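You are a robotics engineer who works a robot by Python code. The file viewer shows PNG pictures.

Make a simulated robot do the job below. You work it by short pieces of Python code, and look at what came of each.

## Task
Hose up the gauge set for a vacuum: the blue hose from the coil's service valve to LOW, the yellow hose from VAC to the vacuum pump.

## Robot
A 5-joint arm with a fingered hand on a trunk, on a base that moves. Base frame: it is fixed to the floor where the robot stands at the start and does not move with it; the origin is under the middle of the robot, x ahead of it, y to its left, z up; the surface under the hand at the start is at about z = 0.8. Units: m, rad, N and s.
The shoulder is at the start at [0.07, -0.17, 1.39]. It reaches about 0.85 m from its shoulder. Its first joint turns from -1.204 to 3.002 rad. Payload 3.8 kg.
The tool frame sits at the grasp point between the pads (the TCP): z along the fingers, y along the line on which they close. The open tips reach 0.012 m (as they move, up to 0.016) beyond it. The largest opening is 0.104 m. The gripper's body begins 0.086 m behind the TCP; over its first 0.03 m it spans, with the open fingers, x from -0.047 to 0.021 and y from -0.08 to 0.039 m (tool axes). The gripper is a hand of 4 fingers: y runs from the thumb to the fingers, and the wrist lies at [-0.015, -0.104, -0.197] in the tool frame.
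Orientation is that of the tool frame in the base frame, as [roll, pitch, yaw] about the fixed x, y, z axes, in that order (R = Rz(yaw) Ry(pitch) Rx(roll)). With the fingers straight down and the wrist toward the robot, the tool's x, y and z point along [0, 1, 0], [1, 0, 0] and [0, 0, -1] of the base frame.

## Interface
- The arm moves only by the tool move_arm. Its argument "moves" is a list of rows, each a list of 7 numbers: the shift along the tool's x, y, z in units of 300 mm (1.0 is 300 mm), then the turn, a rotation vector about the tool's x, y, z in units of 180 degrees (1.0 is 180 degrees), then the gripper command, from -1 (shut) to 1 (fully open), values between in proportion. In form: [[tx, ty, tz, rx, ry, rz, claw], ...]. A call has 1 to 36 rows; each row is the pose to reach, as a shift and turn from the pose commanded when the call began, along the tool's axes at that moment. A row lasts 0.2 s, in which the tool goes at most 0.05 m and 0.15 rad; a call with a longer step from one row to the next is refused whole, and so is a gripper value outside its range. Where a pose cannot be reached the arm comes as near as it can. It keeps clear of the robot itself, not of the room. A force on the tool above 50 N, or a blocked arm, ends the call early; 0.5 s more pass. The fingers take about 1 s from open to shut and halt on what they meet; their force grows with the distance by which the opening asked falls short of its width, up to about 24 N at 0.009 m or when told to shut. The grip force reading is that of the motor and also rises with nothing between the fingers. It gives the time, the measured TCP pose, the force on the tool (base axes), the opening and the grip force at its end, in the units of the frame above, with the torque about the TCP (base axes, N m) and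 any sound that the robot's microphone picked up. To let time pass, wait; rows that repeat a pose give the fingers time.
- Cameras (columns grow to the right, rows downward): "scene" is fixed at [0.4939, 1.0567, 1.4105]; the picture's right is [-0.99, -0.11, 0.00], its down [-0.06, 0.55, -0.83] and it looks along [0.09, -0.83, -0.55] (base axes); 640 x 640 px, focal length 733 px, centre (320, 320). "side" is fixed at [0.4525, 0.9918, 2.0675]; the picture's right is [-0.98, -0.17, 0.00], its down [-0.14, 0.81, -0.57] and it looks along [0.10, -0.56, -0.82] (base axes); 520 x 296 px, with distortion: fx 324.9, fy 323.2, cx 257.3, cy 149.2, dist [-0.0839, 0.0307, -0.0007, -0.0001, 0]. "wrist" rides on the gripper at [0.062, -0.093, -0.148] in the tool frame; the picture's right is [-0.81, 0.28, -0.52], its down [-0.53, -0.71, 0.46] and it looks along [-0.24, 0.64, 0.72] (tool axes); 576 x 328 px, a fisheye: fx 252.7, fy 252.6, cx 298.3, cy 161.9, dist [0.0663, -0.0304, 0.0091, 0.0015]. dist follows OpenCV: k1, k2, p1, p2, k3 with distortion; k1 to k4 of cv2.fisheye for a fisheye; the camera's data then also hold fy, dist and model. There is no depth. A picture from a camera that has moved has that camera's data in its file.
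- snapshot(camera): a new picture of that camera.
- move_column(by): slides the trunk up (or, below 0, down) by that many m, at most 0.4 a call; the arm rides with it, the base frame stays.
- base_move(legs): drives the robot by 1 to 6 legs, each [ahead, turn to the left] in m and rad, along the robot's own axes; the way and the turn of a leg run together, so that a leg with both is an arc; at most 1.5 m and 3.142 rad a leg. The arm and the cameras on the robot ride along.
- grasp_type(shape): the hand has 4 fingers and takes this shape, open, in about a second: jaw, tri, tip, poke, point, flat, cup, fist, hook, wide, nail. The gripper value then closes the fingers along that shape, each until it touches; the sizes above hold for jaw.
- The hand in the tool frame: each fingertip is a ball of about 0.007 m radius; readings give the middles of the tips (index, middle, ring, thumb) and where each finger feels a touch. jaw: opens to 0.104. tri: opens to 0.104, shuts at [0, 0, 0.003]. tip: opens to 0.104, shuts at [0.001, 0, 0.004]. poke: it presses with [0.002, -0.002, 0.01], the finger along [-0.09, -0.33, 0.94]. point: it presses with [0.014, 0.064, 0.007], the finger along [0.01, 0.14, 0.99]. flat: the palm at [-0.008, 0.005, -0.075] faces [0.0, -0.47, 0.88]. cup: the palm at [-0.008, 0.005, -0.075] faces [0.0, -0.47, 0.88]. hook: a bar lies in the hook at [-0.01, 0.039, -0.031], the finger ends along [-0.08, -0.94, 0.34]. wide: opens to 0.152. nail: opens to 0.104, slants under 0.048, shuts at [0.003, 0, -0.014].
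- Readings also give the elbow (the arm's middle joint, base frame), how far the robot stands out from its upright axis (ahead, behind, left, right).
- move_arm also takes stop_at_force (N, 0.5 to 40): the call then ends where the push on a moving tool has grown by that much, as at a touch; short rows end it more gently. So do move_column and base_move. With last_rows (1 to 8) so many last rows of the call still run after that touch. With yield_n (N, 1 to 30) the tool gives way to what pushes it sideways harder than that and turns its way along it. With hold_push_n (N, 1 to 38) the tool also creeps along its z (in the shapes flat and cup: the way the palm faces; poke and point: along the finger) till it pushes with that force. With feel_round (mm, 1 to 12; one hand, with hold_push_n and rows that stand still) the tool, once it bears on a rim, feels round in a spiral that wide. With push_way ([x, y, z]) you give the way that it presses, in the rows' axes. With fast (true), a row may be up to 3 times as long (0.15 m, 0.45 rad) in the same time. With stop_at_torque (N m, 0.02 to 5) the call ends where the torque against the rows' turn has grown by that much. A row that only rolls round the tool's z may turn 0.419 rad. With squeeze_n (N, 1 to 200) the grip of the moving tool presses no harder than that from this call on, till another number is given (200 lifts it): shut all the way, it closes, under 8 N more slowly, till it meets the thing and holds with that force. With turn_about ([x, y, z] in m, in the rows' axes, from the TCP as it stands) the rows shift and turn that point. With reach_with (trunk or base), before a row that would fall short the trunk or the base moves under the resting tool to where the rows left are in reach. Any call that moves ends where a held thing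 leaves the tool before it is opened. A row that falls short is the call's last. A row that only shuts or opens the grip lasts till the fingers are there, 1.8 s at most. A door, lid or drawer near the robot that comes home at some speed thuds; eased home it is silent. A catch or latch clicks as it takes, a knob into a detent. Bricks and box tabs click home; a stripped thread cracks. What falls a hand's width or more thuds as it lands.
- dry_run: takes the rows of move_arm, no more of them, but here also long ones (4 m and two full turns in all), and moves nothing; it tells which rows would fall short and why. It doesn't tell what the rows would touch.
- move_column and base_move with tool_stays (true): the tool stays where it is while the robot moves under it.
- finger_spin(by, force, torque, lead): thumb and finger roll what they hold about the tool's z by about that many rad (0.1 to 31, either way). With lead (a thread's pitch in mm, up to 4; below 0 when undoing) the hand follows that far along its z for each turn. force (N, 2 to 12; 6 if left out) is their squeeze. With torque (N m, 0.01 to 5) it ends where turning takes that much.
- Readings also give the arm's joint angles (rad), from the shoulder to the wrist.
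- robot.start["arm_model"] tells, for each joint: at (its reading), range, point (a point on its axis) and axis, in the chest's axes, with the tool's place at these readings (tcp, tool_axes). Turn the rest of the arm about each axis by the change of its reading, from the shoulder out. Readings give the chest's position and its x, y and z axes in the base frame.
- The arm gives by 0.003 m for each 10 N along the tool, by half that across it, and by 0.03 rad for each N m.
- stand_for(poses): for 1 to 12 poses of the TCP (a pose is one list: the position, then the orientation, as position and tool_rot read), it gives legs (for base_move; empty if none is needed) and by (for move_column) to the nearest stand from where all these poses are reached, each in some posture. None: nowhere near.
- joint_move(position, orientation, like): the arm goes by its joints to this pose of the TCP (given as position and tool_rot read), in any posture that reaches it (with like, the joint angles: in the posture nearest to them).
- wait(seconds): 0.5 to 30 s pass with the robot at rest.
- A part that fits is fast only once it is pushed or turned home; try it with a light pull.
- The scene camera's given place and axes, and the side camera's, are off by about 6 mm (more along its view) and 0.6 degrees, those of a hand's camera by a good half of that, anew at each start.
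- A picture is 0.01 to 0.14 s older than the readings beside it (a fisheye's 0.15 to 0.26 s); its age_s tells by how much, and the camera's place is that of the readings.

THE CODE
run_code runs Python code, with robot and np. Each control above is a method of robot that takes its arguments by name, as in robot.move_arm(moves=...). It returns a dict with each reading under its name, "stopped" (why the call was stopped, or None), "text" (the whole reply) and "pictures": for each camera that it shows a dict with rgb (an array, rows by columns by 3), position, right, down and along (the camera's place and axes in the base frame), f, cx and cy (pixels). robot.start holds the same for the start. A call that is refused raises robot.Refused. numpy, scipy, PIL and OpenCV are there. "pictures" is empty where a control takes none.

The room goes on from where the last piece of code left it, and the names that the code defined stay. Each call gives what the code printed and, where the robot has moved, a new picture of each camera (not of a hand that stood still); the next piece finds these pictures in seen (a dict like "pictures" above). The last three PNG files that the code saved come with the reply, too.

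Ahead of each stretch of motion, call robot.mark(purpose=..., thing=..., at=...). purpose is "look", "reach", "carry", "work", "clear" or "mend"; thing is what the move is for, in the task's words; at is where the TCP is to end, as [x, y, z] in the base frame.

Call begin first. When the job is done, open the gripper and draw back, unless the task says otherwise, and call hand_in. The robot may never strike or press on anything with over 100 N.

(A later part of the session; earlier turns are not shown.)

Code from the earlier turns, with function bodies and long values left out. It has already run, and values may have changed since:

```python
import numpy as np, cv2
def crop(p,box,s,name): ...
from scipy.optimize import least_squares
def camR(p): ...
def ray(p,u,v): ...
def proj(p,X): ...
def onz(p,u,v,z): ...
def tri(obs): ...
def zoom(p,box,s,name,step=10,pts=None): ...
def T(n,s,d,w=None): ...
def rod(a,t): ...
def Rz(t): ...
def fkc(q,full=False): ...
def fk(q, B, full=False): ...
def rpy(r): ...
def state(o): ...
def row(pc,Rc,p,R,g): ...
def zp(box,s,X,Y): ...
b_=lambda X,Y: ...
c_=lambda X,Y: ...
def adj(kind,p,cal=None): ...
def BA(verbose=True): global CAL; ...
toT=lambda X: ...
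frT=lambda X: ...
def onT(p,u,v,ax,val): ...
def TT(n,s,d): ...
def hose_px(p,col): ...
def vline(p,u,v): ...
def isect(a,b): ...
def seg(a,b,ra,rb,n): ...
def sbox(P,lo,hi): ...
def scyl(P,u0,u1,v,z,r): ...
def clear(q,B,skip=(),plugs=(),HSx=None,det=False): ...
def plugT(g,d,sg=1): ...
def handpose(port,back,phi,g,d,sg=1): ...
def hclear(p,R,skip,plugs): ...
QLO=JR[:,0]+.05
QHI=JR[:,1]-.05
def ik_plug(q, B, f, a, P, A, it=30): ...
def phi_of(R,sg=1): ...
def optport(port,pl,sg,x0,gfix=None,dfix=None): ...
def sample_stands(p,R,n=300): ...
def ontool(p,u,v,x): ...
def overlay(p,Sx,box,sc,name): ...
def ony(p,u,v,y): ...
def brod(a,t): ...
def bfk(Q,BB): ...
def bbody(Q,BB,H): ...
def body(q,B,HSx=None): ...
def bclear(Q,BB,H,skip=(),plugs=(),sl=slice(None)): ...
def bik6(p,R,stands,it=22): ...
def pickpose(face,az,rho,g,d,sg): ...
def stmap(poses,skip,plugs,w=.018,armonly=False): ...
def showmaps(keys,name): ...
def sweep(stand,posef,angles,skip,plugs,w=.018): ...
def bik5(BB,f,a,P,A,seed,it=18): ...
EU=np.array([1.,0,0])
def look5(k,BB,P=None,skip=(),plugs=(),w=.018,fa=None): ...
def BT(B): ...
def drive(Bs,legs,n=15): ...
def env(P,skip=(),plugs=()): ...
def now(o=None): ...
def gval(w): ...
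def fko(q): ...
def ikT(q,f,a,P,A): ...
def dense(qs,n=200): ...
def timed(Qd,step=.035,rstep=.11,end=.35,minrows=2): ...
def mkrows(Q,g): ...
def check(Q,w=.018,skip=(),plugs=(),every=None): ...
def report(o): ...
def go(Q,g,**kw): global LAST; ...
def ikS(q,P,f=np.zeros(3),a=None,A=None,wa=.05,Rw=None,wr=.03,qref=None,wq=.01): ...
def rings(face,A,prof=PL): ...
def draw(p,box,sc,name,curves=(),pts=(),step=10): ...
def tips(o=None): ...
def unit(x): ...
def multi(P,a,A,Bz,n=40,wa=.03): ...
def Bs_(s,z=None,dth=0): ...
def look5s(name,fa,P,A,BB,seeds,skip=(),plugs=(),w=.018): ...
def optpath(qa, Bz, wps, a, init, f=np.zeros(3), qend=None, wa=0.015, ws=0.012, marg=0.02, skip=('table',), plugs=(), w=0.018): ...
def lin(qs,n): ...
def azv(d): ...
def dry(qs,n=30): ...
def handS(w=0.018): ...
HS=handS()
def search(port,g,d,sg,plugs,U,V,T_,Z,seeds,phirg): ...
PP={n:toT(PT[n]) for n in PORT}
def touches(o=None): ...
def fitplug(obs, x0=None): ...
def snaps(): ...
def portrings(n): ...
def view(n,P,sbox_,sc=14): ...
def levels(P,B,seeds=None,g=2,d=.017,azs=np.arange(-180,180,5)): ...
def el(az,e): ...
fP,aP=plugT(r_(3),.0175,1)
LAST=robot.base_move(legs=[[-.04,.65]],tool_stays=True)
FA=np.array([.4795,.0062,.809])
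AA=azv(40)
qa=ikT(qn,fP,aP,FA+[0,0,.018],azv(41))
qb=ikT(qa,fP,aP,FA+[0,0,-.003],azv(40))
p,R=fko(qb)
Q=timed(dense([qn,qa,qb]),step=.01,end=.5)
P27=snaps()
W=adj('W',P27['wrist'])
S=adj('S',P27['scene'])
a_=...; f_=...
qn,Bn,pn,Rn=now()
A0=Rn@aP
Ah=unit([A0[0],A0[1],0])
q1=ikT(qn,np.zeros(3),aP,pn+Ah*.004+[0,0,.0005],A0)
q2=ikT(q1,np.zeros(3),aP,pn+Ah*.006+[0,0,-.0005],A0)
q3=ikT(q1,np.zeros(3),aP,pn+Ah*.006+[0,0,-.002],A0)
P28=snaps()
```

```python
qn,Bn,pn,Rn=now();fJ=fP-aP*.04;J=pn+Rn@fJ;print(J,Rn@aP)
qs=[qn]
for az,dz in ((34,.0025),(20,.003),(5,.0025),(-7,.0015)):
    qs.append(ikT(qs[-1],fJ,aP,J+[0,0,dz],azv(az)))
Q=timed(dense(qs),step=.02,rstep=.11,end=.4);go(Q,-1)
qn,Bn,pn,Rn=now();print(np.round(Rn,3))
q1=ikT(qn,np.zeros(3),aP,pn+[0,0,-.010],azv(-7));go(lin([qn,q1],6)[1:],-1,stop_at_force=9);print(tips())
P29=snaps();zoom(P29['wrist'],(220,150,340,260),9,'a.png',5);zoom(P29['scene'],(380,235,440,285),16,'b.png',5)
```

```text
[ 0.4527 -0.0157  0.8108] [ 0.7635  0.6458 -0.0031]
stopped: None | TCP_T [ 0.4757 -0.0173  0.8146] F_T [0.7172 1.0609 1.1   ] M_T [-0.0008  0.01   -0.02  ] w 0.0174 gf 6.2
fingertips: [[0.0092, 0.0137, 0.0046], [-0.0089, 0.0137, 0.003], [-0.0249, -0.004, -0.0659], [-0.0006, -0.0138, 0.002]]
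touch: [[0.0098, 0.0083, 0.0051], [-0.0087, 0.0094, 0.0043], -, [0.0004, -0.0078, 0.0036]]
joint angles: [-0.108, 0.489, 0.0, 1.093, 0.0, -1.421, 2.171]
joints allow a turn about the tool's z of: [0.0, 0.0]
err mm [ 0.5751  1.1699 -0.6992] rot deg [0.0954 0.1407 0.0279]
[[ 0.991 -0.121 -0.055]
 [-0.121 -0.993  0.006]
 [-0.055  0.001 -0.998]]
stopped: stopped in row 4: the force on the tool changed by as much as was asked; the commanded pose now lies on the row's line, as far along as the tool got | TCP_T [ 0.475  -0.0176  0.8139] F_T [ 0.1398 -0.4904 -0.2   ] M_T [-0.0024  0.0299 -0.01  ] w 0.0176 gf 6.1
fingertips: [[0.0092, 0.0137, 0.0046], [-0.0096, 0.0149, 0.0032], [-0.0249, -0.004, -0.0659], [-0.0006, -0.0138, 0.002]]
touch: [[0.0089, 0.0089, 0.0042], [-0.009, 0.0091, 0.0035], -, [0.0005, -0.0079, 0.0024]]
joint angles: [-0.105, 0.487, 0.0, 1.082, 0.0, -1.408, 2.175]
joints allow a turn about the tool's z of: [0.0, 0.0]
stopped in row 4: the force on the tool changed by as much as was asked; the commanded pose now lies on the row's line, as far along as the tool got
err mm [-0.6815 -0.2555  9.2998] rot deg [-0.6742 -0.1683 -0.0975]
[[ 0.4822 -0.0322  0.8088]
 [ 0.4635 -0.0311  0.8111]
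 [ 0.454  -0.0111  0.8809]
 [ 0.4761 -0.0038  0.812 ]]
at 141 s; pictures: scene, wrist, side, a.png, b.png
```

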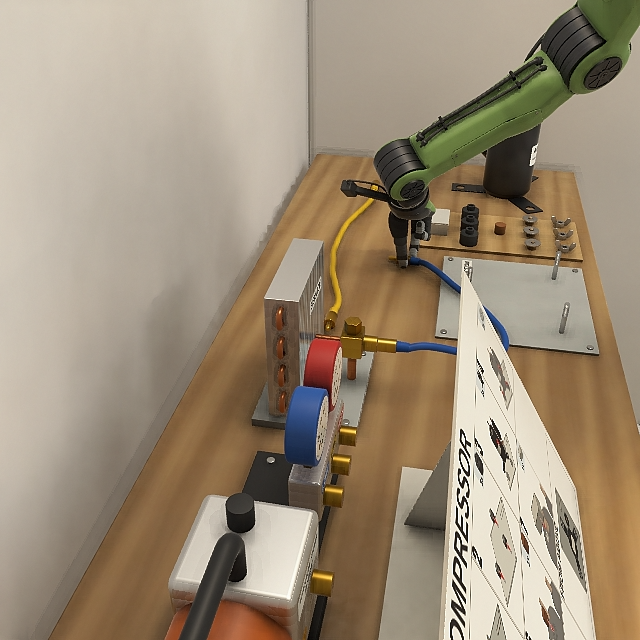

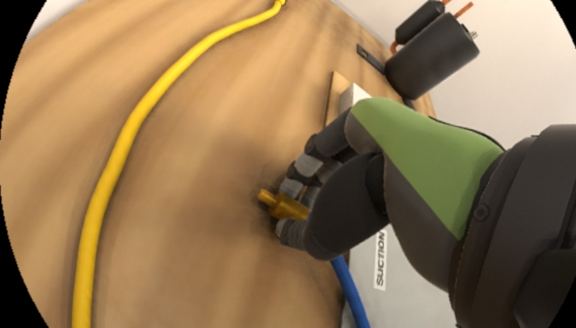

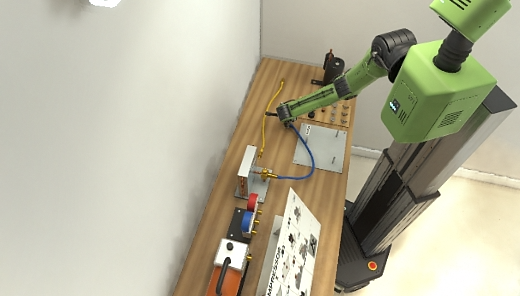

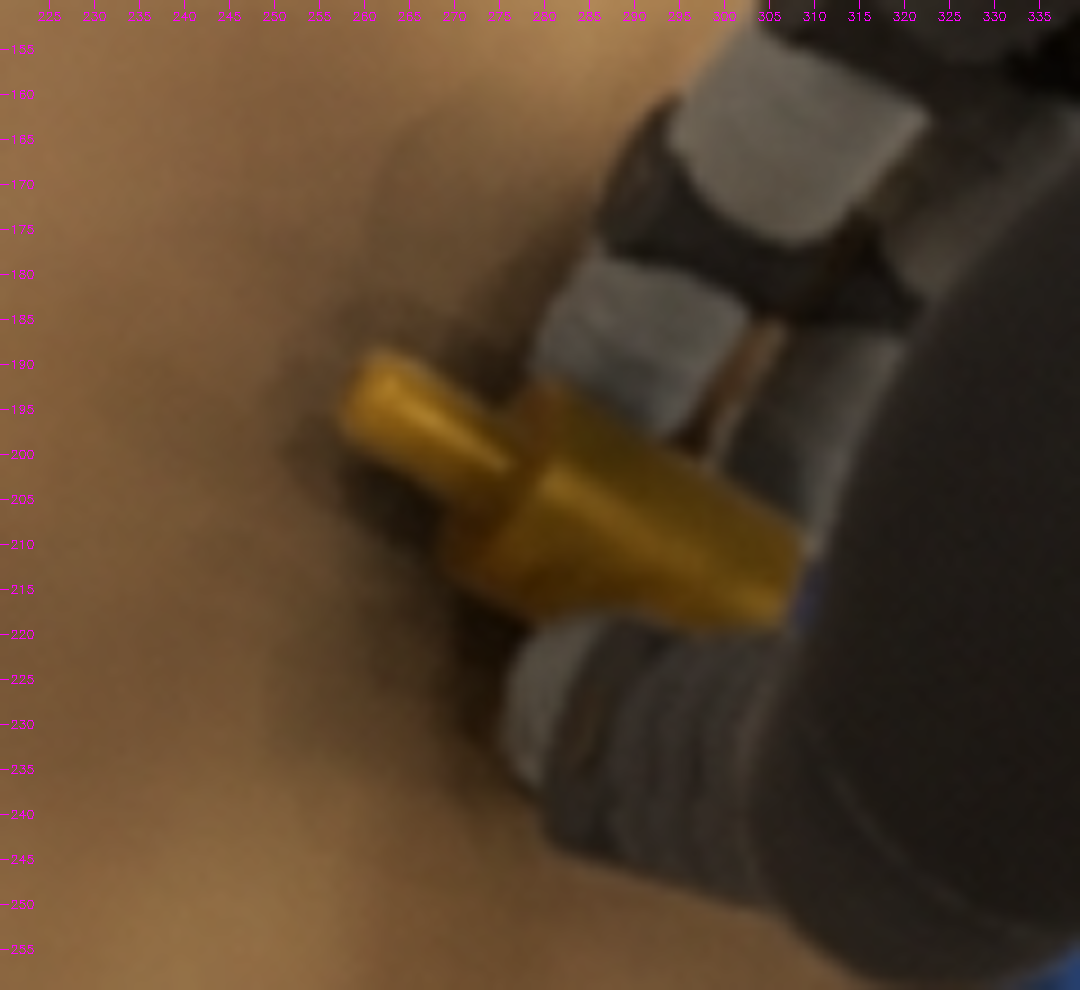

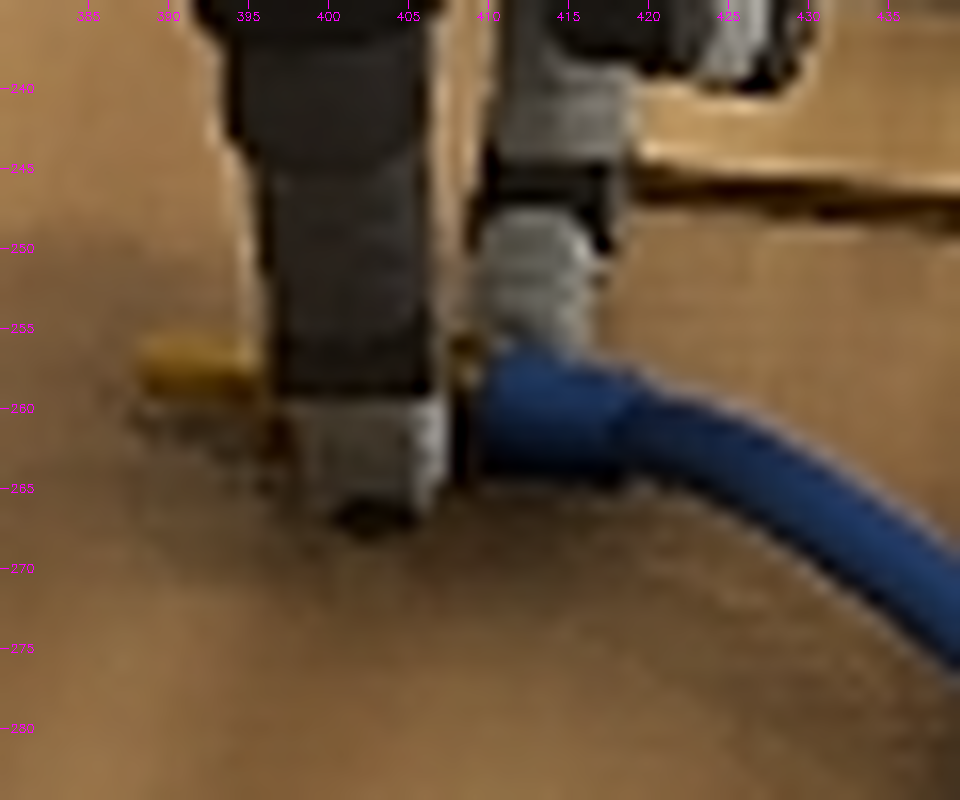

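```python
qn,Bn,pn,Rn=now()
q1=ikT(qn,np.zeros(3),aP,pn+[0,0,-.005],Rn@aP);go(lin([qn,q1],4)[1:],-1);print(tips())
qn,Bn,pn,Rn=now()
go(np.array([qn,qn]),-1,squeeze_n=200);print(tips())
robot.mark(purpose='carry',thing='free plug of the blue hose to LOW',at=[float(x) for x in frT([.445,.5885,.872])])
qn,Bn,pn,Rn=now()
qs=[ikT(qn,np.zeros(3),aP,pn+[0,0,dz],Rn@aP) for dz in (.003,.007,.013,.021,.030)];go(np.array(qs),-1)
P30=snaps();zoom(P30['wrist'],(220,150,340,260),9,'a.png',5);zoom(P30['scene'],(380,225,440,275),16,'b.png',5)
```

```text
stopped: None | TCP_T [ 0.4753 -0.018   0.8128] F_T [-1.6384 -0.8341 10.6   ] M_T [-0.0941 -0.0778 -0.01  ] w 0.018 gf 6.2
fingertips: [[0.009, 0.0142, 0.0033], [-0.0096, 0.0149, 0.0032], [-0.0249, -0.004, -0.0659], [-0.0006, -0.0138, 0.002]]
touch: [[0.0116, 0.0128, 0.0093], [-0.0087, 0.0093, 0.0032], -, [0.0004, -0.0092, 0.0018]]
joint angles: [-0.098, 0.485, 0.0, 1.066, 0.0, -1.398, 2.175]
joints allow a turn about the tool's z of: [0.0, 0.0]
err mm [ 0.2395 -0.4824  3.9   ] rot deg [-0.3994 -0.0076 -0.1165]
[[ 0.4823 -0.0332  0.809 ]
 [ 0.4637 -0.0316  0.81  ]
 [ 0.4542 -0.0115  0.8798]
 [ 0.4763 -0.0043  0.8109]]
stopped: None | TCP_T [ 0.4758 -0.0183  0.8131] F_T [-0.267  -0.4228  9.3   ] M_T [-0.1339 -0.081  -0.02  ] w 0.0134 gf 24.3
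mean force: [-0.09, -1.07, 10.61]
fingertips: [[0.008, 0.0131, 0.0038], [-0.008, 0.0141, 0.0028], [-0.0252, -0.0039, -0.0654], [0.0002, -0.0129, 0.0018]]
touch: [[0.0091, 0.0122, 0.0065], [-0.0086, 0.011, 0.0037], -, [0.0003, -0.0089, 0.0014]]
joint angles: [-0.099, 0.487, 0.0, 1.068, 0.0, -1.396, 2.176]
joints allow a turn about the tool's z of: [0.0, 0.0]
err mm [ 0.5224 -0.2589  0.3   ] rot deg [ 0.1414 -0.249  -0.1223]
[[ 0.4819 -0.0323  0.8089]
 [ 0.466  -0.0312  0.8106]
 [ 0.4541 -0.0119  0.8795]
 [ 0.4776 -0.0055  0.8114]]
stopped: None | TCP_T [ 0.4753 -0.0186  0.8387] F_T [ 0.6977  0.0561 -0.8   ] M_T [ 0.0032 -0.0399  0.03  ] w 0.0131 gf 23.9
fingertips: [[0.0086, 0.0136, 0.0033], [-0.0078, 0.0141, 0.0043], [-0.025, -0.0035, -0.0663], [0.0002, -0.0129, 0.0018]]
touch: [[0.0078, 0.0093, 0.0044], [-0.0085, 0.0097, 0.0037], -, [-0.0007, -0.0079, 0.0029]]
joint angles: [-0.148, 0.51, 0.0, 1.21, 0.0, -1.517, 2.187]
joints allow a turn about the tool's z of: [0.0, 0.0]
err mm [-0.4743 -0.3391 -4.4   ] rot deg [0.1433 0.2146 0.2902]
at 145 s; pictures: scene, wrist, side, a.png, b.png
```

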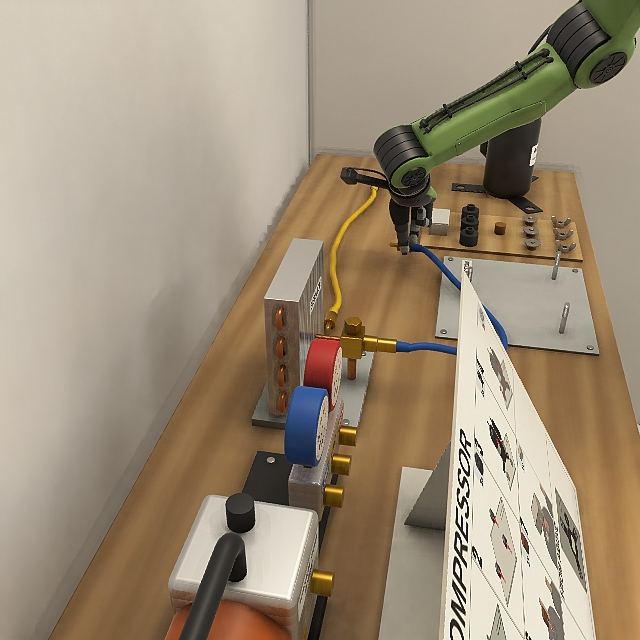

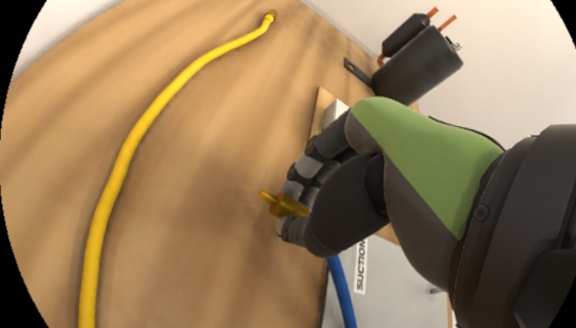

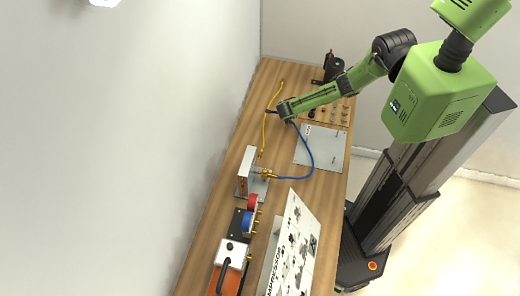

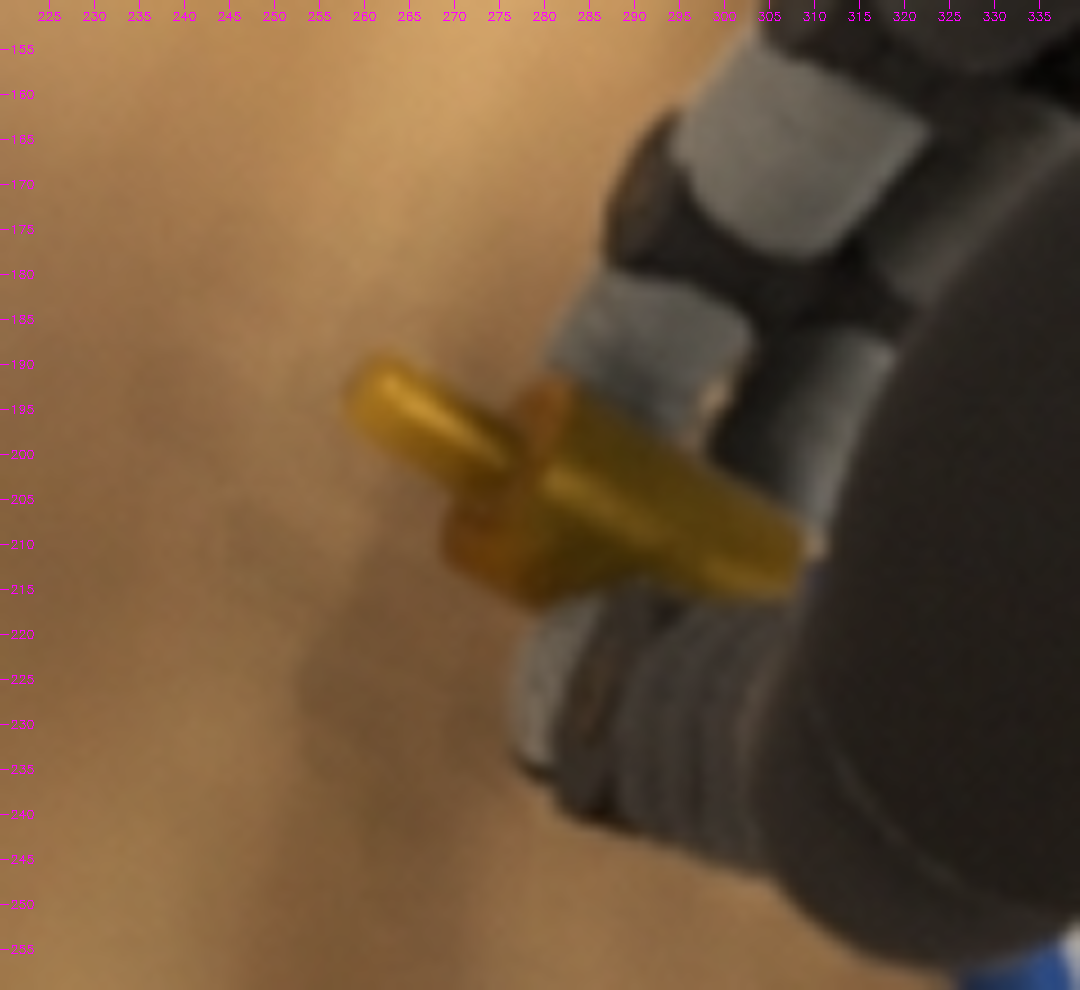

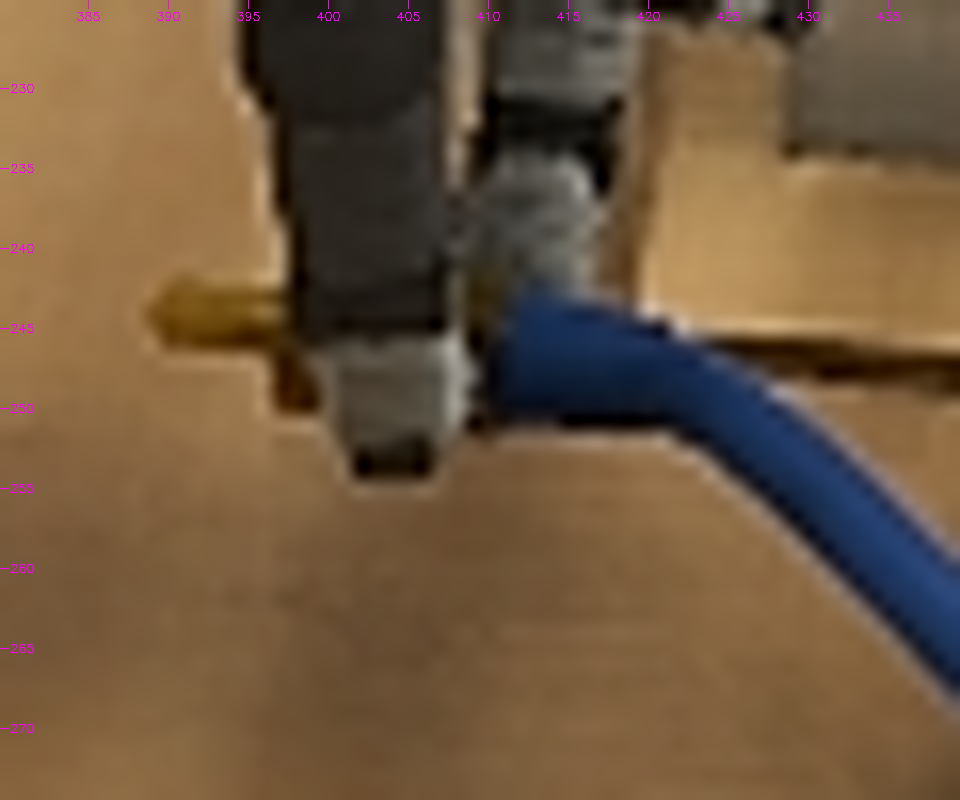

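```python
W=adj('W',P30['wrist']);S=adj('S',P30['scene'])
fB,aB=fitplug([(W,.014,(259.5,192.3)),(W,0,(276,202.7)),(S,.014,(388.7,244)),(S,0,(397,245.3)),(S,-.04,(421,248))])
qn,Bn,pn,Rn=now();print(Rn@aB,Bn)
print(len(HS))
for L,t in ((-.04,.61),(-.045,.58),(-.035,.6),(-.05,.62)):
    B=drive(Bn,[(L,t)])[-1]
    for s in (0,-.016):
        Q,ok,roll,sv=bik5(np.array([B]),fB,aB,PP['LOW']+EU*s,EU,[.45,.15,.87,-1.6,2.57],30)
        print(L,t,np.round(B,3),'col %.3f'%(B[0]-.06*np.cos(B[3])+.14*np.sin(B[3])),ok[0],np.round(Q[0],2),'phi %.1f sv %.3f'%(roll[0],sv[0]),clear(Q[0],B,('LOW',),(),HS,True)[:4])
```

```text
f [0.0149 0.0016 0.0054] a [ 0.9997  0.0007 -0.0258] res [ 0.1  0.3 -0.3 -0.2  0.5 -0.1  0.3 -0.4 -0.5 -0. ]
[ 0.992  -0.1242 -0.0212] [0.0269 0.2764 1.4778 0.5518]
49
-0.04 0.61 [0.001 0.247 1.478 1.162] col 0.106 True [ 0.55  0.17  0.71 -1.57  2.61] phi 18.0 sv 0.041 [(0.0046, 'pVAC', 2), (0.0115, 'g1', 8), (0.0123, 'g2', 33), (0.0135, 'mani', 6)]
-0.04 0.61 [0.001 0.247 1.478 1.162] col 0.106 True [ 0.5   0.15  0.81 -1.6   2.63] phi 18.7 sv 0.046 [(0.0075, 'board', 49), (0.0159, 'gus', 29), (0.0164, 'pVAC', 2), (0.0275, 'g1', 8)]
-0.045 0.58 [-0.003  0.243  1.478  1.132] col 0.099 True [ 0.56  0.15  0.7  -1.53  2.59] phi 20.4 sv 0.040 [(0.0035, 'pVAC', 2), (0.0115, 'g1', 8), (0.0123, 'g2', 33), (0.013, 'mani', 6)]
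-0.045 0.58 [-0.003  0.243  1.478  1.132] col 0.099 True [ 0.5   0.13  0.81 -1.57  2.61] phi 21.2 sv 0.046 [(0.0086, 'board', 49), (0.0154, 'gus', 29), (0.0159, 'pVAC', 2), (0.0275, 'g1', 8)]
-0.035 0.6 [0.004 0.251 1.478 1.152] col 0.108 True [ 0.53  0.16  0.76 -1.58  2.61] phi 18.5 sv 0.044 [(0.0044, 'pVAC', 2), (0.0115, 'g1', 8), (0.0123, 'g2', 33), (0.0134, 'mani', 6)]
-0.035 0.6 [0.004 0.251 1.478 1.152] col 0.108 True [ 0.47  0.14  0.86 -1.61  2.63] phi 19.4 sv 0.048 [(0.0078, 'board', 49), (0.0158, 'gus', 29), (0.0163, 'pVAC', 2), (0.0275, 'g1', 8)]
-0.05 0.62 [-0.005  0.239  1.478  1.172] col 0.101 True [ 0.6   0.18  0.61 -1.52  2.6 ] phi 17.8 sv 0.035 [(0.0047, 'pVAC', 2), (0.0115, 'g1', 8), (0.0123, 'g2', 33), (0.0136, 'mani', 6)]
-0.05 0.62 [-0.005  0.239  1.478  1.172] col 0.101 True [ 0.54  0.16  0.73 -1.57  2.63] phi 18.3 sv 0.041 [(0.0073, 'board', 49), (0.016, 'gus', 29), (0.0165, 'pVAC', 2), (0.0275, 'g1', 8)]
at 145 s; pictures: none, as the robot has not moved
```

```python
B1=drive(Bn,[(-.04,.61)])[-1]
for P in ([.475,.25,.97],[.475,.27,.95]):
  for az,e in ((20,10),(20,20),(28,10),(28,20),(35,10),(10,20)):
    Q,ok,roll,sv=bik5(np.array([B1]),fB,aB,np.array(P),el(az,e),[-.3,.5,1.9,-1.8,2.5],30);q=Q[0]
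    p,R=fk(q,Bn);cl=min(clear(q,b,('table',),('valve',),HS,True)[0] for b in drive(Bn,[(-.04,.61)],10))
    print(P,az,e,ok[0],np.round(q,2),'phi %.1f'%roll[0],'pre',np.round(p+R@fB,3),np.round(R@aB,2),cl)
```

```text
[0.475, 0.25, 0.97] 20 10 False [-0.47  0.57  2.   -1.96  2.57] phi -1.6 pre [0.431 0.019 0.965] [ 0.95 -0.23  0.21] (0.0709, 'vbody', 18)
[0.475, 0.25, 0.97] 20 20 True [-0.65  0.64  2.1  -1.77  2.79] phi 4.4 pre [0.417 0.008 0.97 ] [ 0.91 -0.24  0.34] (0.084, 'coil', 0)
[0.475, 0.25, 0.97] 28 10 True [-0.56  0.62  2.05 -1.92  2.52] phi -3.2 pre [0.417 0.008 0.97 ] [ 0.98 -0.12  0.17] (0.0817, 'coil', 1)
[0.475, 0.25, 0.97] 28 20 True [-0.75  0.71  2.13 -1.62  2.76] phi 6.5 pre [0.417 0.008 0.97 ] [ 0.93 -0.11  0.34] (0.0818, 'coil', 0)
[0.475, 0.25, 0.97] 35 10 True [-0.63  0.66  2.09 -1.81  2.48] phi -1.5 pre [0.417 0.008 0.97 ] [0.98 0.   0.17] (0.0788, 'coil', 1)
[0.475, 0.25, 0.97] 10 20 True [-0.53  0.57  2.03 -1.95  2.84] phi 1.0 pre [0.417 0.008 0.97 ] [ 0.85 -0.4   0.34] (0.0811, 'vbody', 18)
[0.475, 0.27, 0.95] 20 10 True [-0.43  0.54  1.94 -1.95  2.55] phi -1.7 pre [0.429 0.024 0.95 ] [ 0.95 -0.25  0.17] (0.062, 'vbody', 18)
[0.475, 0.27, 0.95] 20 20 True [-0.62  0.6   2.04 -1.66  2.76] phi 8.9 pre [0.429 0.024 0.95 ] [ 0.91 -0.24  0.34] (0.063, 'vbody', 18)
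[0.475, 0.27, 0.95] 28 10 True [-0.51  0.58  1.99 -1.84  2.49] phi 0.4 pre [0.429 0.024 0.95 ] [ 0.98 -0.12  0.17] (0.0645, 'vbody', 18)
[0.475, 0.27, 0.95] 28 20 True [-0.7   0.66  2.06 -1.53  2.71] phi 10.4 pre [0.429 0.024 0.95 ] [ 0.93 -0.11  0.34] (0.0653, 'vbody', 18)
[0.475, 0.27, 0.95] 35 10 True [-0.58  0.62  2.02 -1.74  2.43] phi 1.8 pre [0.429 0.024 0.95 ] [0.98 0.   0.17] (0.0664, 'vbody', 18)
[0.475, 0.27, 0.95] 10 20 True [-0.51  0.54  1.99 -1.83  2.83] phi 6.3 pre [0.429 0.024 0.95 ] [ 0.85 -0.4   0.34] (0.0597, 'vbody', 18)
at 145 s; pictures: none, as the robot has not moved
```

```python
Q,ok,roll,sv=bik5(np.array([B1]),fB,aB,np.array([.475,.26,.96]),el(25,14),[-.5,.6,2.,-1.8,2.6],30);qr=Q[0];print(ok,qr)
Q=timed(dense([qn,qr]),step=.025,rstep=.08,end=.35);check(Q,skip=('table',),plugs=('valve',))
go(Q,-1)
LAST=robot.base_move(legs=[[-.04,.61]]);report(LAST);print(now()[1],B1)
P31=snaps();zoom(P31['wrist'],(220,150,340,260),9,'a.png',5);zoom(P31['scene'],(340,210,520,390),5,'b.png',10)
```

```text
[ True] [-0.571   0.6039  2.0401 -1.8269  2.6068]
rows 8 min clear (0.037, 'tray', 10) at 0 end (0.0902, 'studs', 9)
stopped: None | TCP_T [0.4082 0.0203 0.9623] F_T [-0.2074  0.0836 -1.3   ] M_T [ 0.0008 -0.01    0.02  ] w 0.0135 gf 24.8
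fingertips: [[0.0072, 0.0142, 0.0047], [-0.0089, 0.014, 0.0033], [-0.025, -0.0035, -0.0663], [0.0016, -0.0121, 0.0019]]
touch: [[0.0069, 0.0105, 0.0044], [-0.0094, 0.0089, 0.0033], -, [-0.0005, -0.0067, 0.002]]
joint angles: [-0.572, 0.606, 0.0, 2.04, 0.0, -1.826, 2.608]
joints allow a turn about the tool's z of: [0.0, 0.0]
err mm [ 0.3713 -1.3833 -0.0464] rot deg [ 0.0866 -0.0185  0.0202]
stopped: None | TCP_T [0.4588 0.2566 0.9622] F_T [-0.6256 -0.9532  0.4   ] M_T [-0.0207  0.0084  0.03  ] w 0.0135 gf 24.0
fingertips: [[0.0072, 0.0142, 0.0047], [-0.0089, 0.014, 0.0033], [-0.025, -0.0035, -0.0663], [-0.0008, -0.0118, 0.0019]]
touch: [[0.0065, 0.0106, 0.0044], [-0.0096, 0.0105, 0.0027], -, [0.0003, -0.0069, 0.0021]]
joint angles: [-0.574, 0.606, 0.0, 2.044, 0.0, -1.827, 2.608]
[0.001  0.2476 1.4773 1.1653] [0.0011 0.2467 1.4778 1.1618]
at 149 s; pictures: scene, wrist, side, a.png, b.png
```

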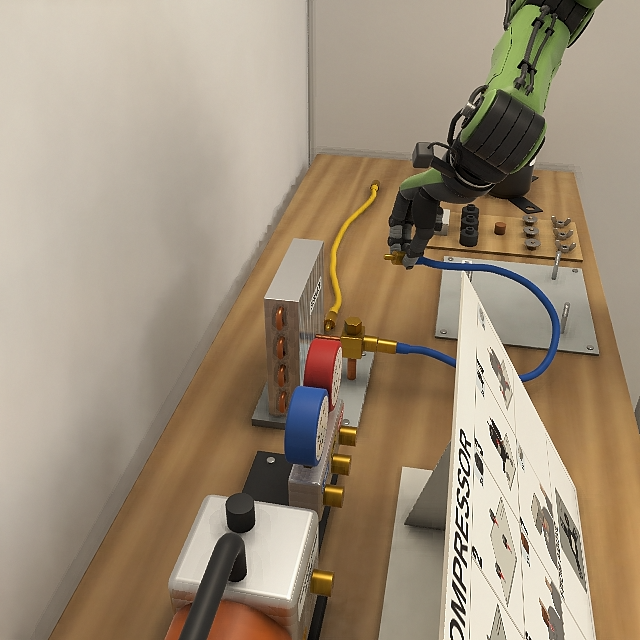

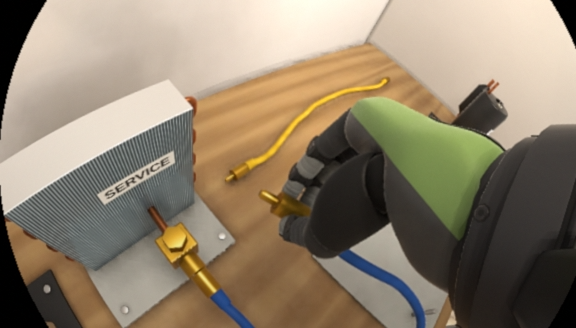

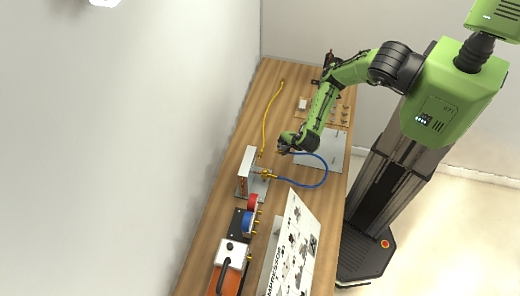

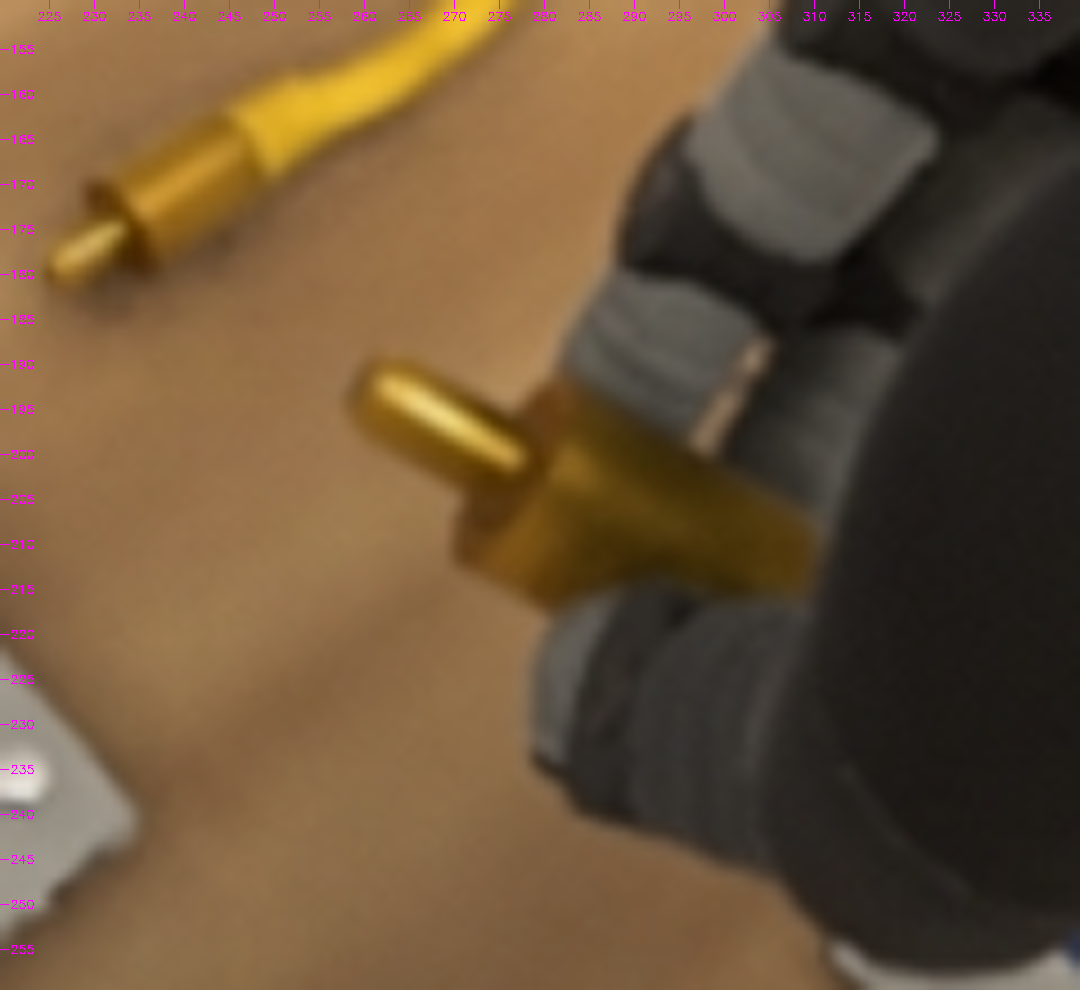

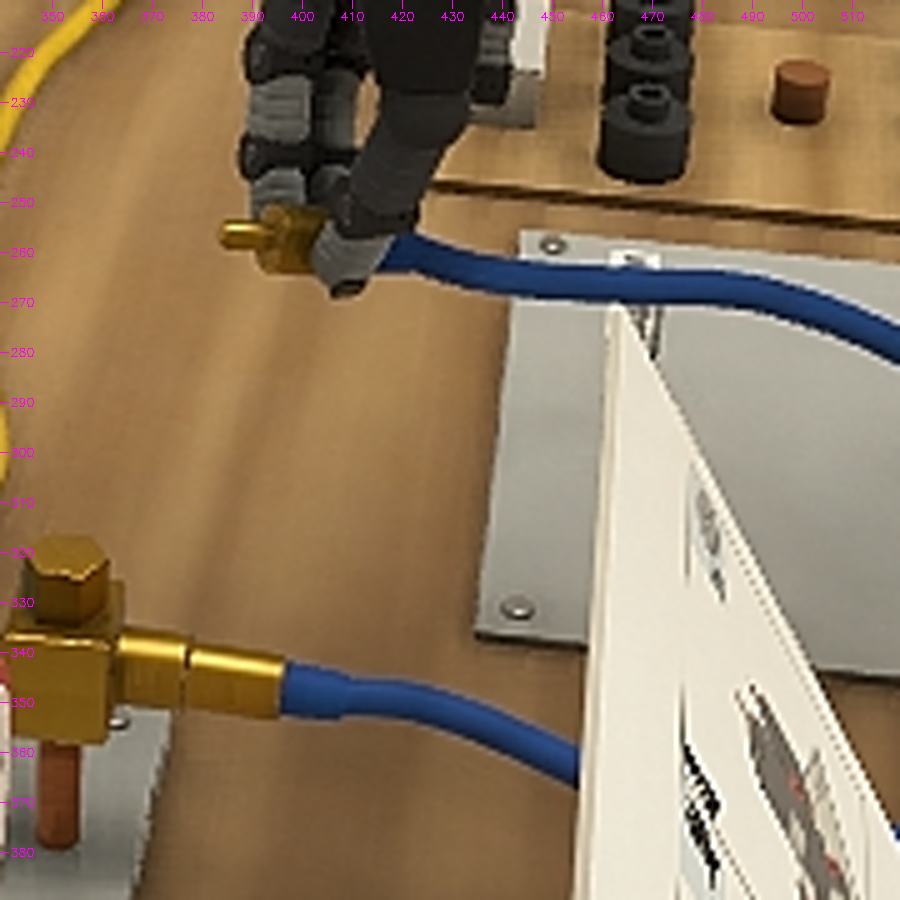

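```python
qn,Bn,pn,Rn=now()
W=adj('W',P31['wrist']);S=adj('S',P31['scene'])
f1,a1=fitplug([(W,.014,(259.8,192.5)),(W,0,(277,202.7)),(S,.014,(383.7,256.5)),(S,0,(394.5,257.5))])
print(fB,aB)
fB=.5*(fB+f1);aB=unit(aB+a1)
qe=ikT(np.array([.5,.15,.81,-1.6,2.63]),fB,aB,PP['LOW']+[-.0165,0,.022],EU)
wps=[([.472,.32,.965],el(18,10),.15),([.47,.38,.955],el(12,6),.15),([.468,.43,.94],el(6,3),.15),([.467,.48,.925],el(2,0),.2),([.466,.52,.915],EU,.3),([.466,.56,.905],EU,.4)]
Qw=optpath(qn,Bn,wps,aB,lin([qn,qe],8)[1:-1],f=fB,qend=qe,marg=.016,plugs=('valve',),wa=.03)
Qd=dense([qn,*Qw,qe]);check(Qd[::8],skip=('table',),plugs=('valve',),every=1)
def tipclear(Q):
    Bn=now()[1];o=[]
    for q in Q:
        p,R=fko(q);X=np.array([p+R@(fB+aB*s) for s in (.011,0,-.012)]);E=env(X,('table',),('valve',));o.append(min((round(float((d-[.004,.009,.009]).min()),4),n) for n,d in E.items()))
    return o
print(tipclear(Qd[::8]))
```

```text
f [0.0147 0.0008 0.0017] a [0.9991 0.0262 0.0347] res [ 0.7  0.6  0.1  0.5 -0.9 -0.2 -1.4 -0.6]
[0.0149 0.0016 0.0054] [ 0.9997  0.0007 -0.0258]
   [0.482 0.319 0.949] [-0.39  0.52  1.94 -1.84  2.6 ] a [0.92 0.31 0.23] z [ 0.18  0.18 -0.97] (0.0385, 'vbody', 0)
   [0.508 0.366 0.934] [-0.23  0.47  1.77 -1.79  2.6 ] a [0.94 0.22 0.25] z [ 0.2   0.23 -0.95] (0.0198, 'vbody', 9)
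   [0.507 0.388 0.908] [-0.12  0.41  1.61 -1.77  2.58] a [0.97 0.18 0.19] z [ 0.15  0.22 -0.96] (0.0151, 'board', 49)
   [0.499 0.453 0.904] [ 0.04  0.33  1.49 -1.77  2.53] a [0.98 0.16 0.13] z [ 0.09  0.28 -0.96] (0.0141, 'mani', 18)
   [0.489 0.485 0.908] [ 0.07  0.3   1.49 -1.75  2.51] a [0.98 0.18 0.13] z [ 0.06  0.34 -0.94] (0.0079, 'board', 43)
   [0.481 0.566 0.904] [ 0.32  0.21  1.19 -1.71  2.56] a [0.99 0.09 0.05] z [ 0.02  0.37 -0.93] (0.0119, 'g1', 8)
    [0.459 0.257 0.962] [-0.57  0.61  2.04 -1.83  2.61] (0.0737, 'vbody', 18)
    [0.459 0.272 0.959] [-0.53  0.58  2.02 -1.83  2.6 ] (0.0655, 'vbody', 18)
    [0.46  0.286 0.955] [-0.49  0.56  2.   -1.83  2.6 ] (0.0561, 'vbody', 0)
    [0.463 0.3   0.952] [-0.44  0.54  1.97 -1.83  2.6 ] (0.0463, 'vbody', 0)
    [0.466 0.313 0.949] [-0.4   0.52  1.94 -1.84  2.6 ] (0.0389, 'vbody', 0)
    [0.472 0.327 0.946] [-0.35  0.5   1.91 -1.83  2.6 ] (0.0339, 'vbody', 0)
    [0.479 0.34  0.943] [-0.31  0.49  1.86 -1.82  2.6 ] (0.0289, 'vbody', 0)
    [0.487 0.352 0.939] [-0.27  0.48  1.82 -1.8   2.6 ] (0.0239, 'vbody', 9)
    [0.492 0.364 0.933] [-0.22  0.47  1.77 -1.79  2.6 ] (0.0197, 'vbody', 9)
    [0.494 0.373 0.921] [-0.17  0.45  1.69 -1.78  2.59] (0.0135, 'vbody', 10)
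    [0.492 0.382 0.91 ] [-0.13  0.42  1.62 -1.77  2.58] (0.0129, 'vbody', 10)
    [0.49  0.396 0.905] [-0.09  0.4   1.58 -1.77  2.57] (0.0114, 'board', 49)
    [0.489 0.41  0.903] [-0.05  0.38  1.54 -1.77  2.56] (0.0106, 'board', 49)
    [0.488 0.425 0.903] [-0.01  0.36  1.51 -1.77  2.55] (0.0127, 'board', 49)
    [0.485 0.44  0.904] [ 0.02  0.35  1.49 -1.77  2.54] (0.0152, 'board', 49)
    [0.481 0.455 0.906] [ 0.04  0.33  1.49 -1.77  2.53] (0.0134, 'board', 43)
    [0.477 0.468 0.907] [ 0.06  0.31  1.49 -1.76  2.52] (0.0102, 'board', 43)
    [0.473 0.483 0.909] [ 0.08  0.3   1.49 -1.75  2.51] (0.0078, 'board', 43)
    [0.471 0.499 0.912] [ 0.11  0.28  1.47 -1.74  2.51] (0.0079, 'board', 43)
    [0.471 0.514 0.912] [ 0.15  0.27  1.42 -1.73  2.52] (0.007, 'g1', 6)
    [0.471 0.529 0.911] [ 0.19  0.25  1.37 -1.73  2.53] (0.0071, 'g1', 7)
    [0.47  0.543 0.909] [ 0.24  0.23  1.3  -1.72  2.54] (0.0077, 'g1', 8)
    [0.467 0.557 0.907] [ 0.29  0.22  1.23 -1.72  2.55] (0.01, 'g1', 8)
    [0.463 0.57  0.905] [ 0.34  0.2   1.16 -1.71  2.57] (0.0139, 'board', 43)
    [0.457 0.58  0.9  ] [ 0.38  0.18  1.09 -1.7   2.6 ] (0.011, 'board', 43)
rows 25 min clear (0.007, 'g1', 6) at 19 end (0.011, 'board', 43)
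[(0.0692, 'vbody'), (0.0587, 'vbody'), (0.0497, 'vbody'), (0.043, 'vbody'), (0.0385, 'vbody'), (0.034, 'vbody'), (0.0301, 'vbody'), (0.0276, 'vbody'), (0.0295, 'vbody'), (0.0312, 'vbody'), (0.0386, 'vbody'), (0.0426, 'coil'), (0.0436, 'coil'), (0.038, 'mani'), (0.023, 'mani'), (0.0088, 'mani'), (-0.0023, 'mani'), (-0.0015, 'mani'), (0.0011, 'mani'), (0.0015, 'mani'), (0.0009, 'mani'), (0.0015, 'mani'), (0.0039, 'mani'), (0.0082, 'mani'), (0.0103, 'pLOW')]
at 149 s; pictures: none, as the robot has not moved
```

```python
def HP(f,a,w=.018): return np.vstack([handS(w),[np.r_[f+a*.011,.004],np.r_[f-a*.006,.0095],np.r_[f-a*.022,.009],np.r_[f-a*.036,.008]]])
def route(qa,qe,Bz,H,init,marg=.02,skip=('table',),plugs=(),ws=.02,nfev=80,lim=.02):
    n=len(init)
    def full(x): return np.vstack([qa,x.reshape(n,5),qe])
    def res(x):
        F=full(x);M=np.vstack([F[1:-1],.5*(F[1:]+F[:-1])]);P,r=bbody(M,np.tile(Bz,(len(M),1)),H);k=len(H)+10;P=P[:,:k];r=r[:k]
        E=env(P.reshape(-1,3),skip,plugs);D=np.stack([(d.reshape(len(M),-1)-r).min(1) for d in E.values()],1)
        v=np.maximum(marg-D,0)/marg
        return np.r_[(.03*v**2).ravel(),ws*np.diff(F,axis=0).ravel(),ws*2*np.diff(F,2,axis=0).ravel()]
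    s=least_squares(res,np.clip(np.array(init),QLO+lim+.001,QHI-lim-.001).ravel(),bounds=(np.tile(QLO+lim,n),np.tile(QHI-lim,n)),max_nfev=nfev)
    return full(s.x)
def show(F,Bz,H,f,a,skip=('table',),plugs=()):
    for q in F: p,R=fk(q,Bz);print('  ',np.round(p+R@f,3),np.round(q,2),'a',np.round(R@a,2),'z',np.round(R[:,2],2),clear(q,Bz,skip,plugs,H,True)[:2])
    Qd=lin(F,8*len(F));print('min',bclear(Qd,np.tile(Bz,(len(Qd),1)),H,skip,plugs,slice(0,len(H)+10)).min())
H=HP(fB,aB)
qe=ikT(np.array([.5,.15,.81,-1.6,2.63]),fB,aB,PP['LOW']+[-.0155,0,.018],EU)
import time;t0=time.time()
F1=route(qn,qe,Bn,H,lin([qn,*Qw,qe],12)[1:-1],plugs=('valve',),nfev=40);show(F1,Bn,H,fB,aB,plugs=('valve',));print(time.time()-t0)
```

```text
[0.474 0.262 0.962] [-0.57  0.61  2.04 -1.83  2.61] a [0.89 0.41 0.21] z [ 0.19  0.11 -0.98] [(0.0704, 'vbody', 49), (0.0745, 'coil', 49)]
   [0.486 0.285 0.953] [-0.47  0.57  1.96 -1.84  2.59] a [0.91 0.36 0.21] z [ 0.19  0.12 -0.97] [(0.0469, 'vbody', 50), (0.0625, 'coil', 49)]
   [0.495 0.31  0.945] [-0.36  0.53  1.87 -1.86  2.57] a [0.93 0.31 0.21] z [ 0.18  0.12 -0.98] [(0.0302, 'vbody', 50), (0.0513, 'pvalve', 52)]
   [0.502 0.337 0.937] [-0.25  0.49  1.79 -1.88  2.55] a [0.95 0.26 0.19] z [ 0.16  0.13 -0.98] [(0.0217, 'vbody', 50), (0.041, 'pvalve', 52)]
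   [0.505 0.362 0.929] [-0.15  0.45  1.69 -1.9   2.53] a [0.96 0.22 0.16] z [ 0.14  0.13 -0.98] [(0.0185, 'vbody', 0), (0.0318, 'board', 53)]
   [0.502 0.385 0.919] [-0.06  0.41  1.59 -1.91  2.52] a [0.98 0.18 0.11] z [ 0.1   0.12 -0.99] [(0.0225, 'board', 53), (0.0238, 'vbody', 10)]
   [0.496 0.407 0.91 ] [ 0.03  0.36  1.48 -1.93  2.51] a [0.99 0.14 0.06] z [ 0.05  0.11 -0.99] [(0.0206, 'board', 53), (0.04, 'vbody', 11)]
   [0.485 0.433 0.902] [ 0.12  0.32  1.38 -1.94  2.51] a [0.99 0.11 0.01] z [-0.    0.11 -0.99] [(0.019, 'board', 53), (0.0296, 'g1', 24)]
   [0.472 0.463 0.897] [ 0.2   0.27  1.27 -1.94  2.51] a [ 1.    0.08 -0.04] z [-0.05  0.12 -0.99] [(0.0171, 'board', 53), (0.0172, 'mani', 49)]
   [0.467 0.506 0.902] [ 0.3   0.23  1.18 -1.92  2.53] a [ 1.    0.06 -0.06] z [-0.06  0.16 -0.98] [(0.0172, 'board', 43), (0.0177, 'pHIGH', 49)]
   [0.47  0.549 0.903] [ 0.38  0.2   1.08 -1.83  2.58] a [ 1.    0.03 -0.04] z [-0.04  0.24 -0.97] [(0.0156, 'mani', 49), (0.0176, 'pVAC', 49)]
   [0.466 0.589 0.889] [ 0.43  0.16  0.99 -1.67  2.64] a [1. 0. 0.] z [ 0.    0.35 -0.94] [(0.0052, 'pLOW', 49), (0.0088, 'board', 43)]
min 0.005156873350122382
6.536412000656128
at 149 s; pictures: none, as the robot has not moved
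```

```python
hi=[]
for P,az,e in (([.5,.35,1.04],25,25),([.5,.47,1.07],20,25),([.49,.58,1.05],12,20),([.47,.59,.98],5,10),([.468,.59,.93],0,3)):
    Q,ok,roll,sv=bik5(np.array([Bn]),fB,aB,np.array(P),el(az,e),[0,.4,1.7,-1.8,2.6],30);hi.append(Q[0]);print(ok,np.round(Q[0],2))
F2=route(qn,qe,Bn,H,lin([qn,*hi,qe],12)[1:-1],plugs=('valve',),nfev=50,ws=.012);show(F2,Bn,H,fB,aB,plugs=('valve',))
```

```text
[ True] [-0.48  0.68  2.23 -1.86  2.68]
[ True] [-0.12  0.5   2.15 -1.93  2.52]
[ True] [ 0.12  0.3   1.89 -1.8   2.51]
[ True] [ 0.21  0.2   1.6  -1.79  2.61]
[ True] [ 0.35  0.17  1.25 -1.78  2.66]
   [0.474 0.262 0.962] [-0.57  0.61  2.04 -1.83  2.61] a [0.89 0.41 0.21] z [ 0.19  0.11 -0.98] [(0.0704, 'vbody', 49), (0.0745, 'coil', 49)]
   [0.474 0.323 0.962] [-0.43  0.53  2.02 -1.84  2.56] a [0.9  0.37 0.23] z [ 0.16  0.21 -0.96] [(0.0538, 'vbody', 0), (0.0656, 'pvalve', 52)]
   [0.472 0.386 0.969] [-0.29  0.46  1.99 -1.86  2.51] a [0.91 0.34 0.23] z [ 0.13  0.3  -0.94] [(0.0594, 'board', 42), (0.0685, 'vbody', 0)]
   [0.471 0.447 0.981] [-0.15  0.39  1.95 -1.87  2.46] a [0.92 0.33 0.23] z [ 0.1   0.39 -0.92] [(0.0305, 'g1', 49), (0.0326, 'board', 42)]
   [0.472 0.5   0.995] [-0.02  0.33  1.88 -1.88  2.42] a [0.92 0.32 0.23] z [ 0.07  0.45 -0.89] [(0.0178, 'g1', 49), (0.0189, 'board', 39)]
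   [0.474 0.54  1.   ] [ 0.1   0.29  1.79 -1.9   2.39] a [0.93 0.31 0.2 ] z [ 0.04  0.47 -0.88] [(0.0194, 'board', 38), (0.0208, 'g1', 1)]
   [0.47  0.567 0.993] [ 0.2   0.25  1.67 -1.9   2.38] a [0.94 0.3  0.14] z [-0.01  0.45 -0.89] [(0.0187, 'board', 38), (0.0188, 'g2', 49)]
   [0.469 0.583 0.979] [ 0.28  0.22  1.52 -1.91  2.38] a [0.96 0.28 0.07] z [-0.05  0.42 -0.91] [(0.0193, 'board', 39), (0.0193, 'g2', 49)]
   [0.469 0.591 0.963] [ 0.35  0.2   1.36 -1.9   2.39] a [0.97 0.24 0.01] z [-0.08  0.37 -0.93] [(0.0187, 'board', 39), (0.0191, 'g2', 49)]
   [0.47  0.593 0.944] [ 0.41  0.19  1.21 -1.87  2.44] a [ 0.98  0.19 -0.03] z [-0.09  0.33 -0.94] [(0.0181, 'board', 40), (0.0187, 'g2', 49)]
   [0.472 0.589 0.92 ] [ 0.44  0.18  1.08 -1.8   2.52] a [ 0.99  0.1  -0.03] z [-0.06  0.32 -0.95] [(0.0165, 'g2', 49), (0.0172, 'board', 41)]
   [0.466 0.589 0.889] [ 0.43  0.16  0.99 -1.67  2.64] a [1. 0. 0.] z [ 0.    0.35 -0.94] [(0.0052, 'pLOW', 49), (0.0088, 'board', 43)]
min 0.005156873350122382
at 149 s; pictures: none, as the robot has not moved
```

```python
Q=timed(dense(F1[:9]),step=.022,rstep=.07,end=.35);print(len(Q))
go(Q,-1)
P32=snaps();zoom(P32['wrist'],(160,100,400,328),4,'a.png',10);zoom(P32['side'],(240,140,340,240),9,'b.png',10)
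```

```text
13
stopped: None | TCP_T [0.4567 0.4627 0.9   ] F_T [-0.6026  1.2557  0.2   ] M_T [-0.0084 -0.0207 -0.03  ] w 0.0133 gf 23.3
fingertips: [[0.0105, 0.012, 0.0031], [-0.0089, 0.014, 0.0033], [-0.025, -0.0035, -0.0663], [0.0001, -0.0124, 0.0022]]
touch: [[0.0109, 0.0074, 0.0033], [-0.0083, 0.0094, 0.0036], -, [0.0005, -0.009, 0.0027]]
joint angles: [0.206, 0.271, 0.0, 1.265, 0.0, -1.936, 2.508]
joints allow a turn about the tool's z of: [0.0, 0.0]
err mm [ 0.6321  0.611  -0.1036] rot deg [0.0826 0.1025 0.1509]
at 152 s; pictures: scene, wrist, side, a.png, b.png
```

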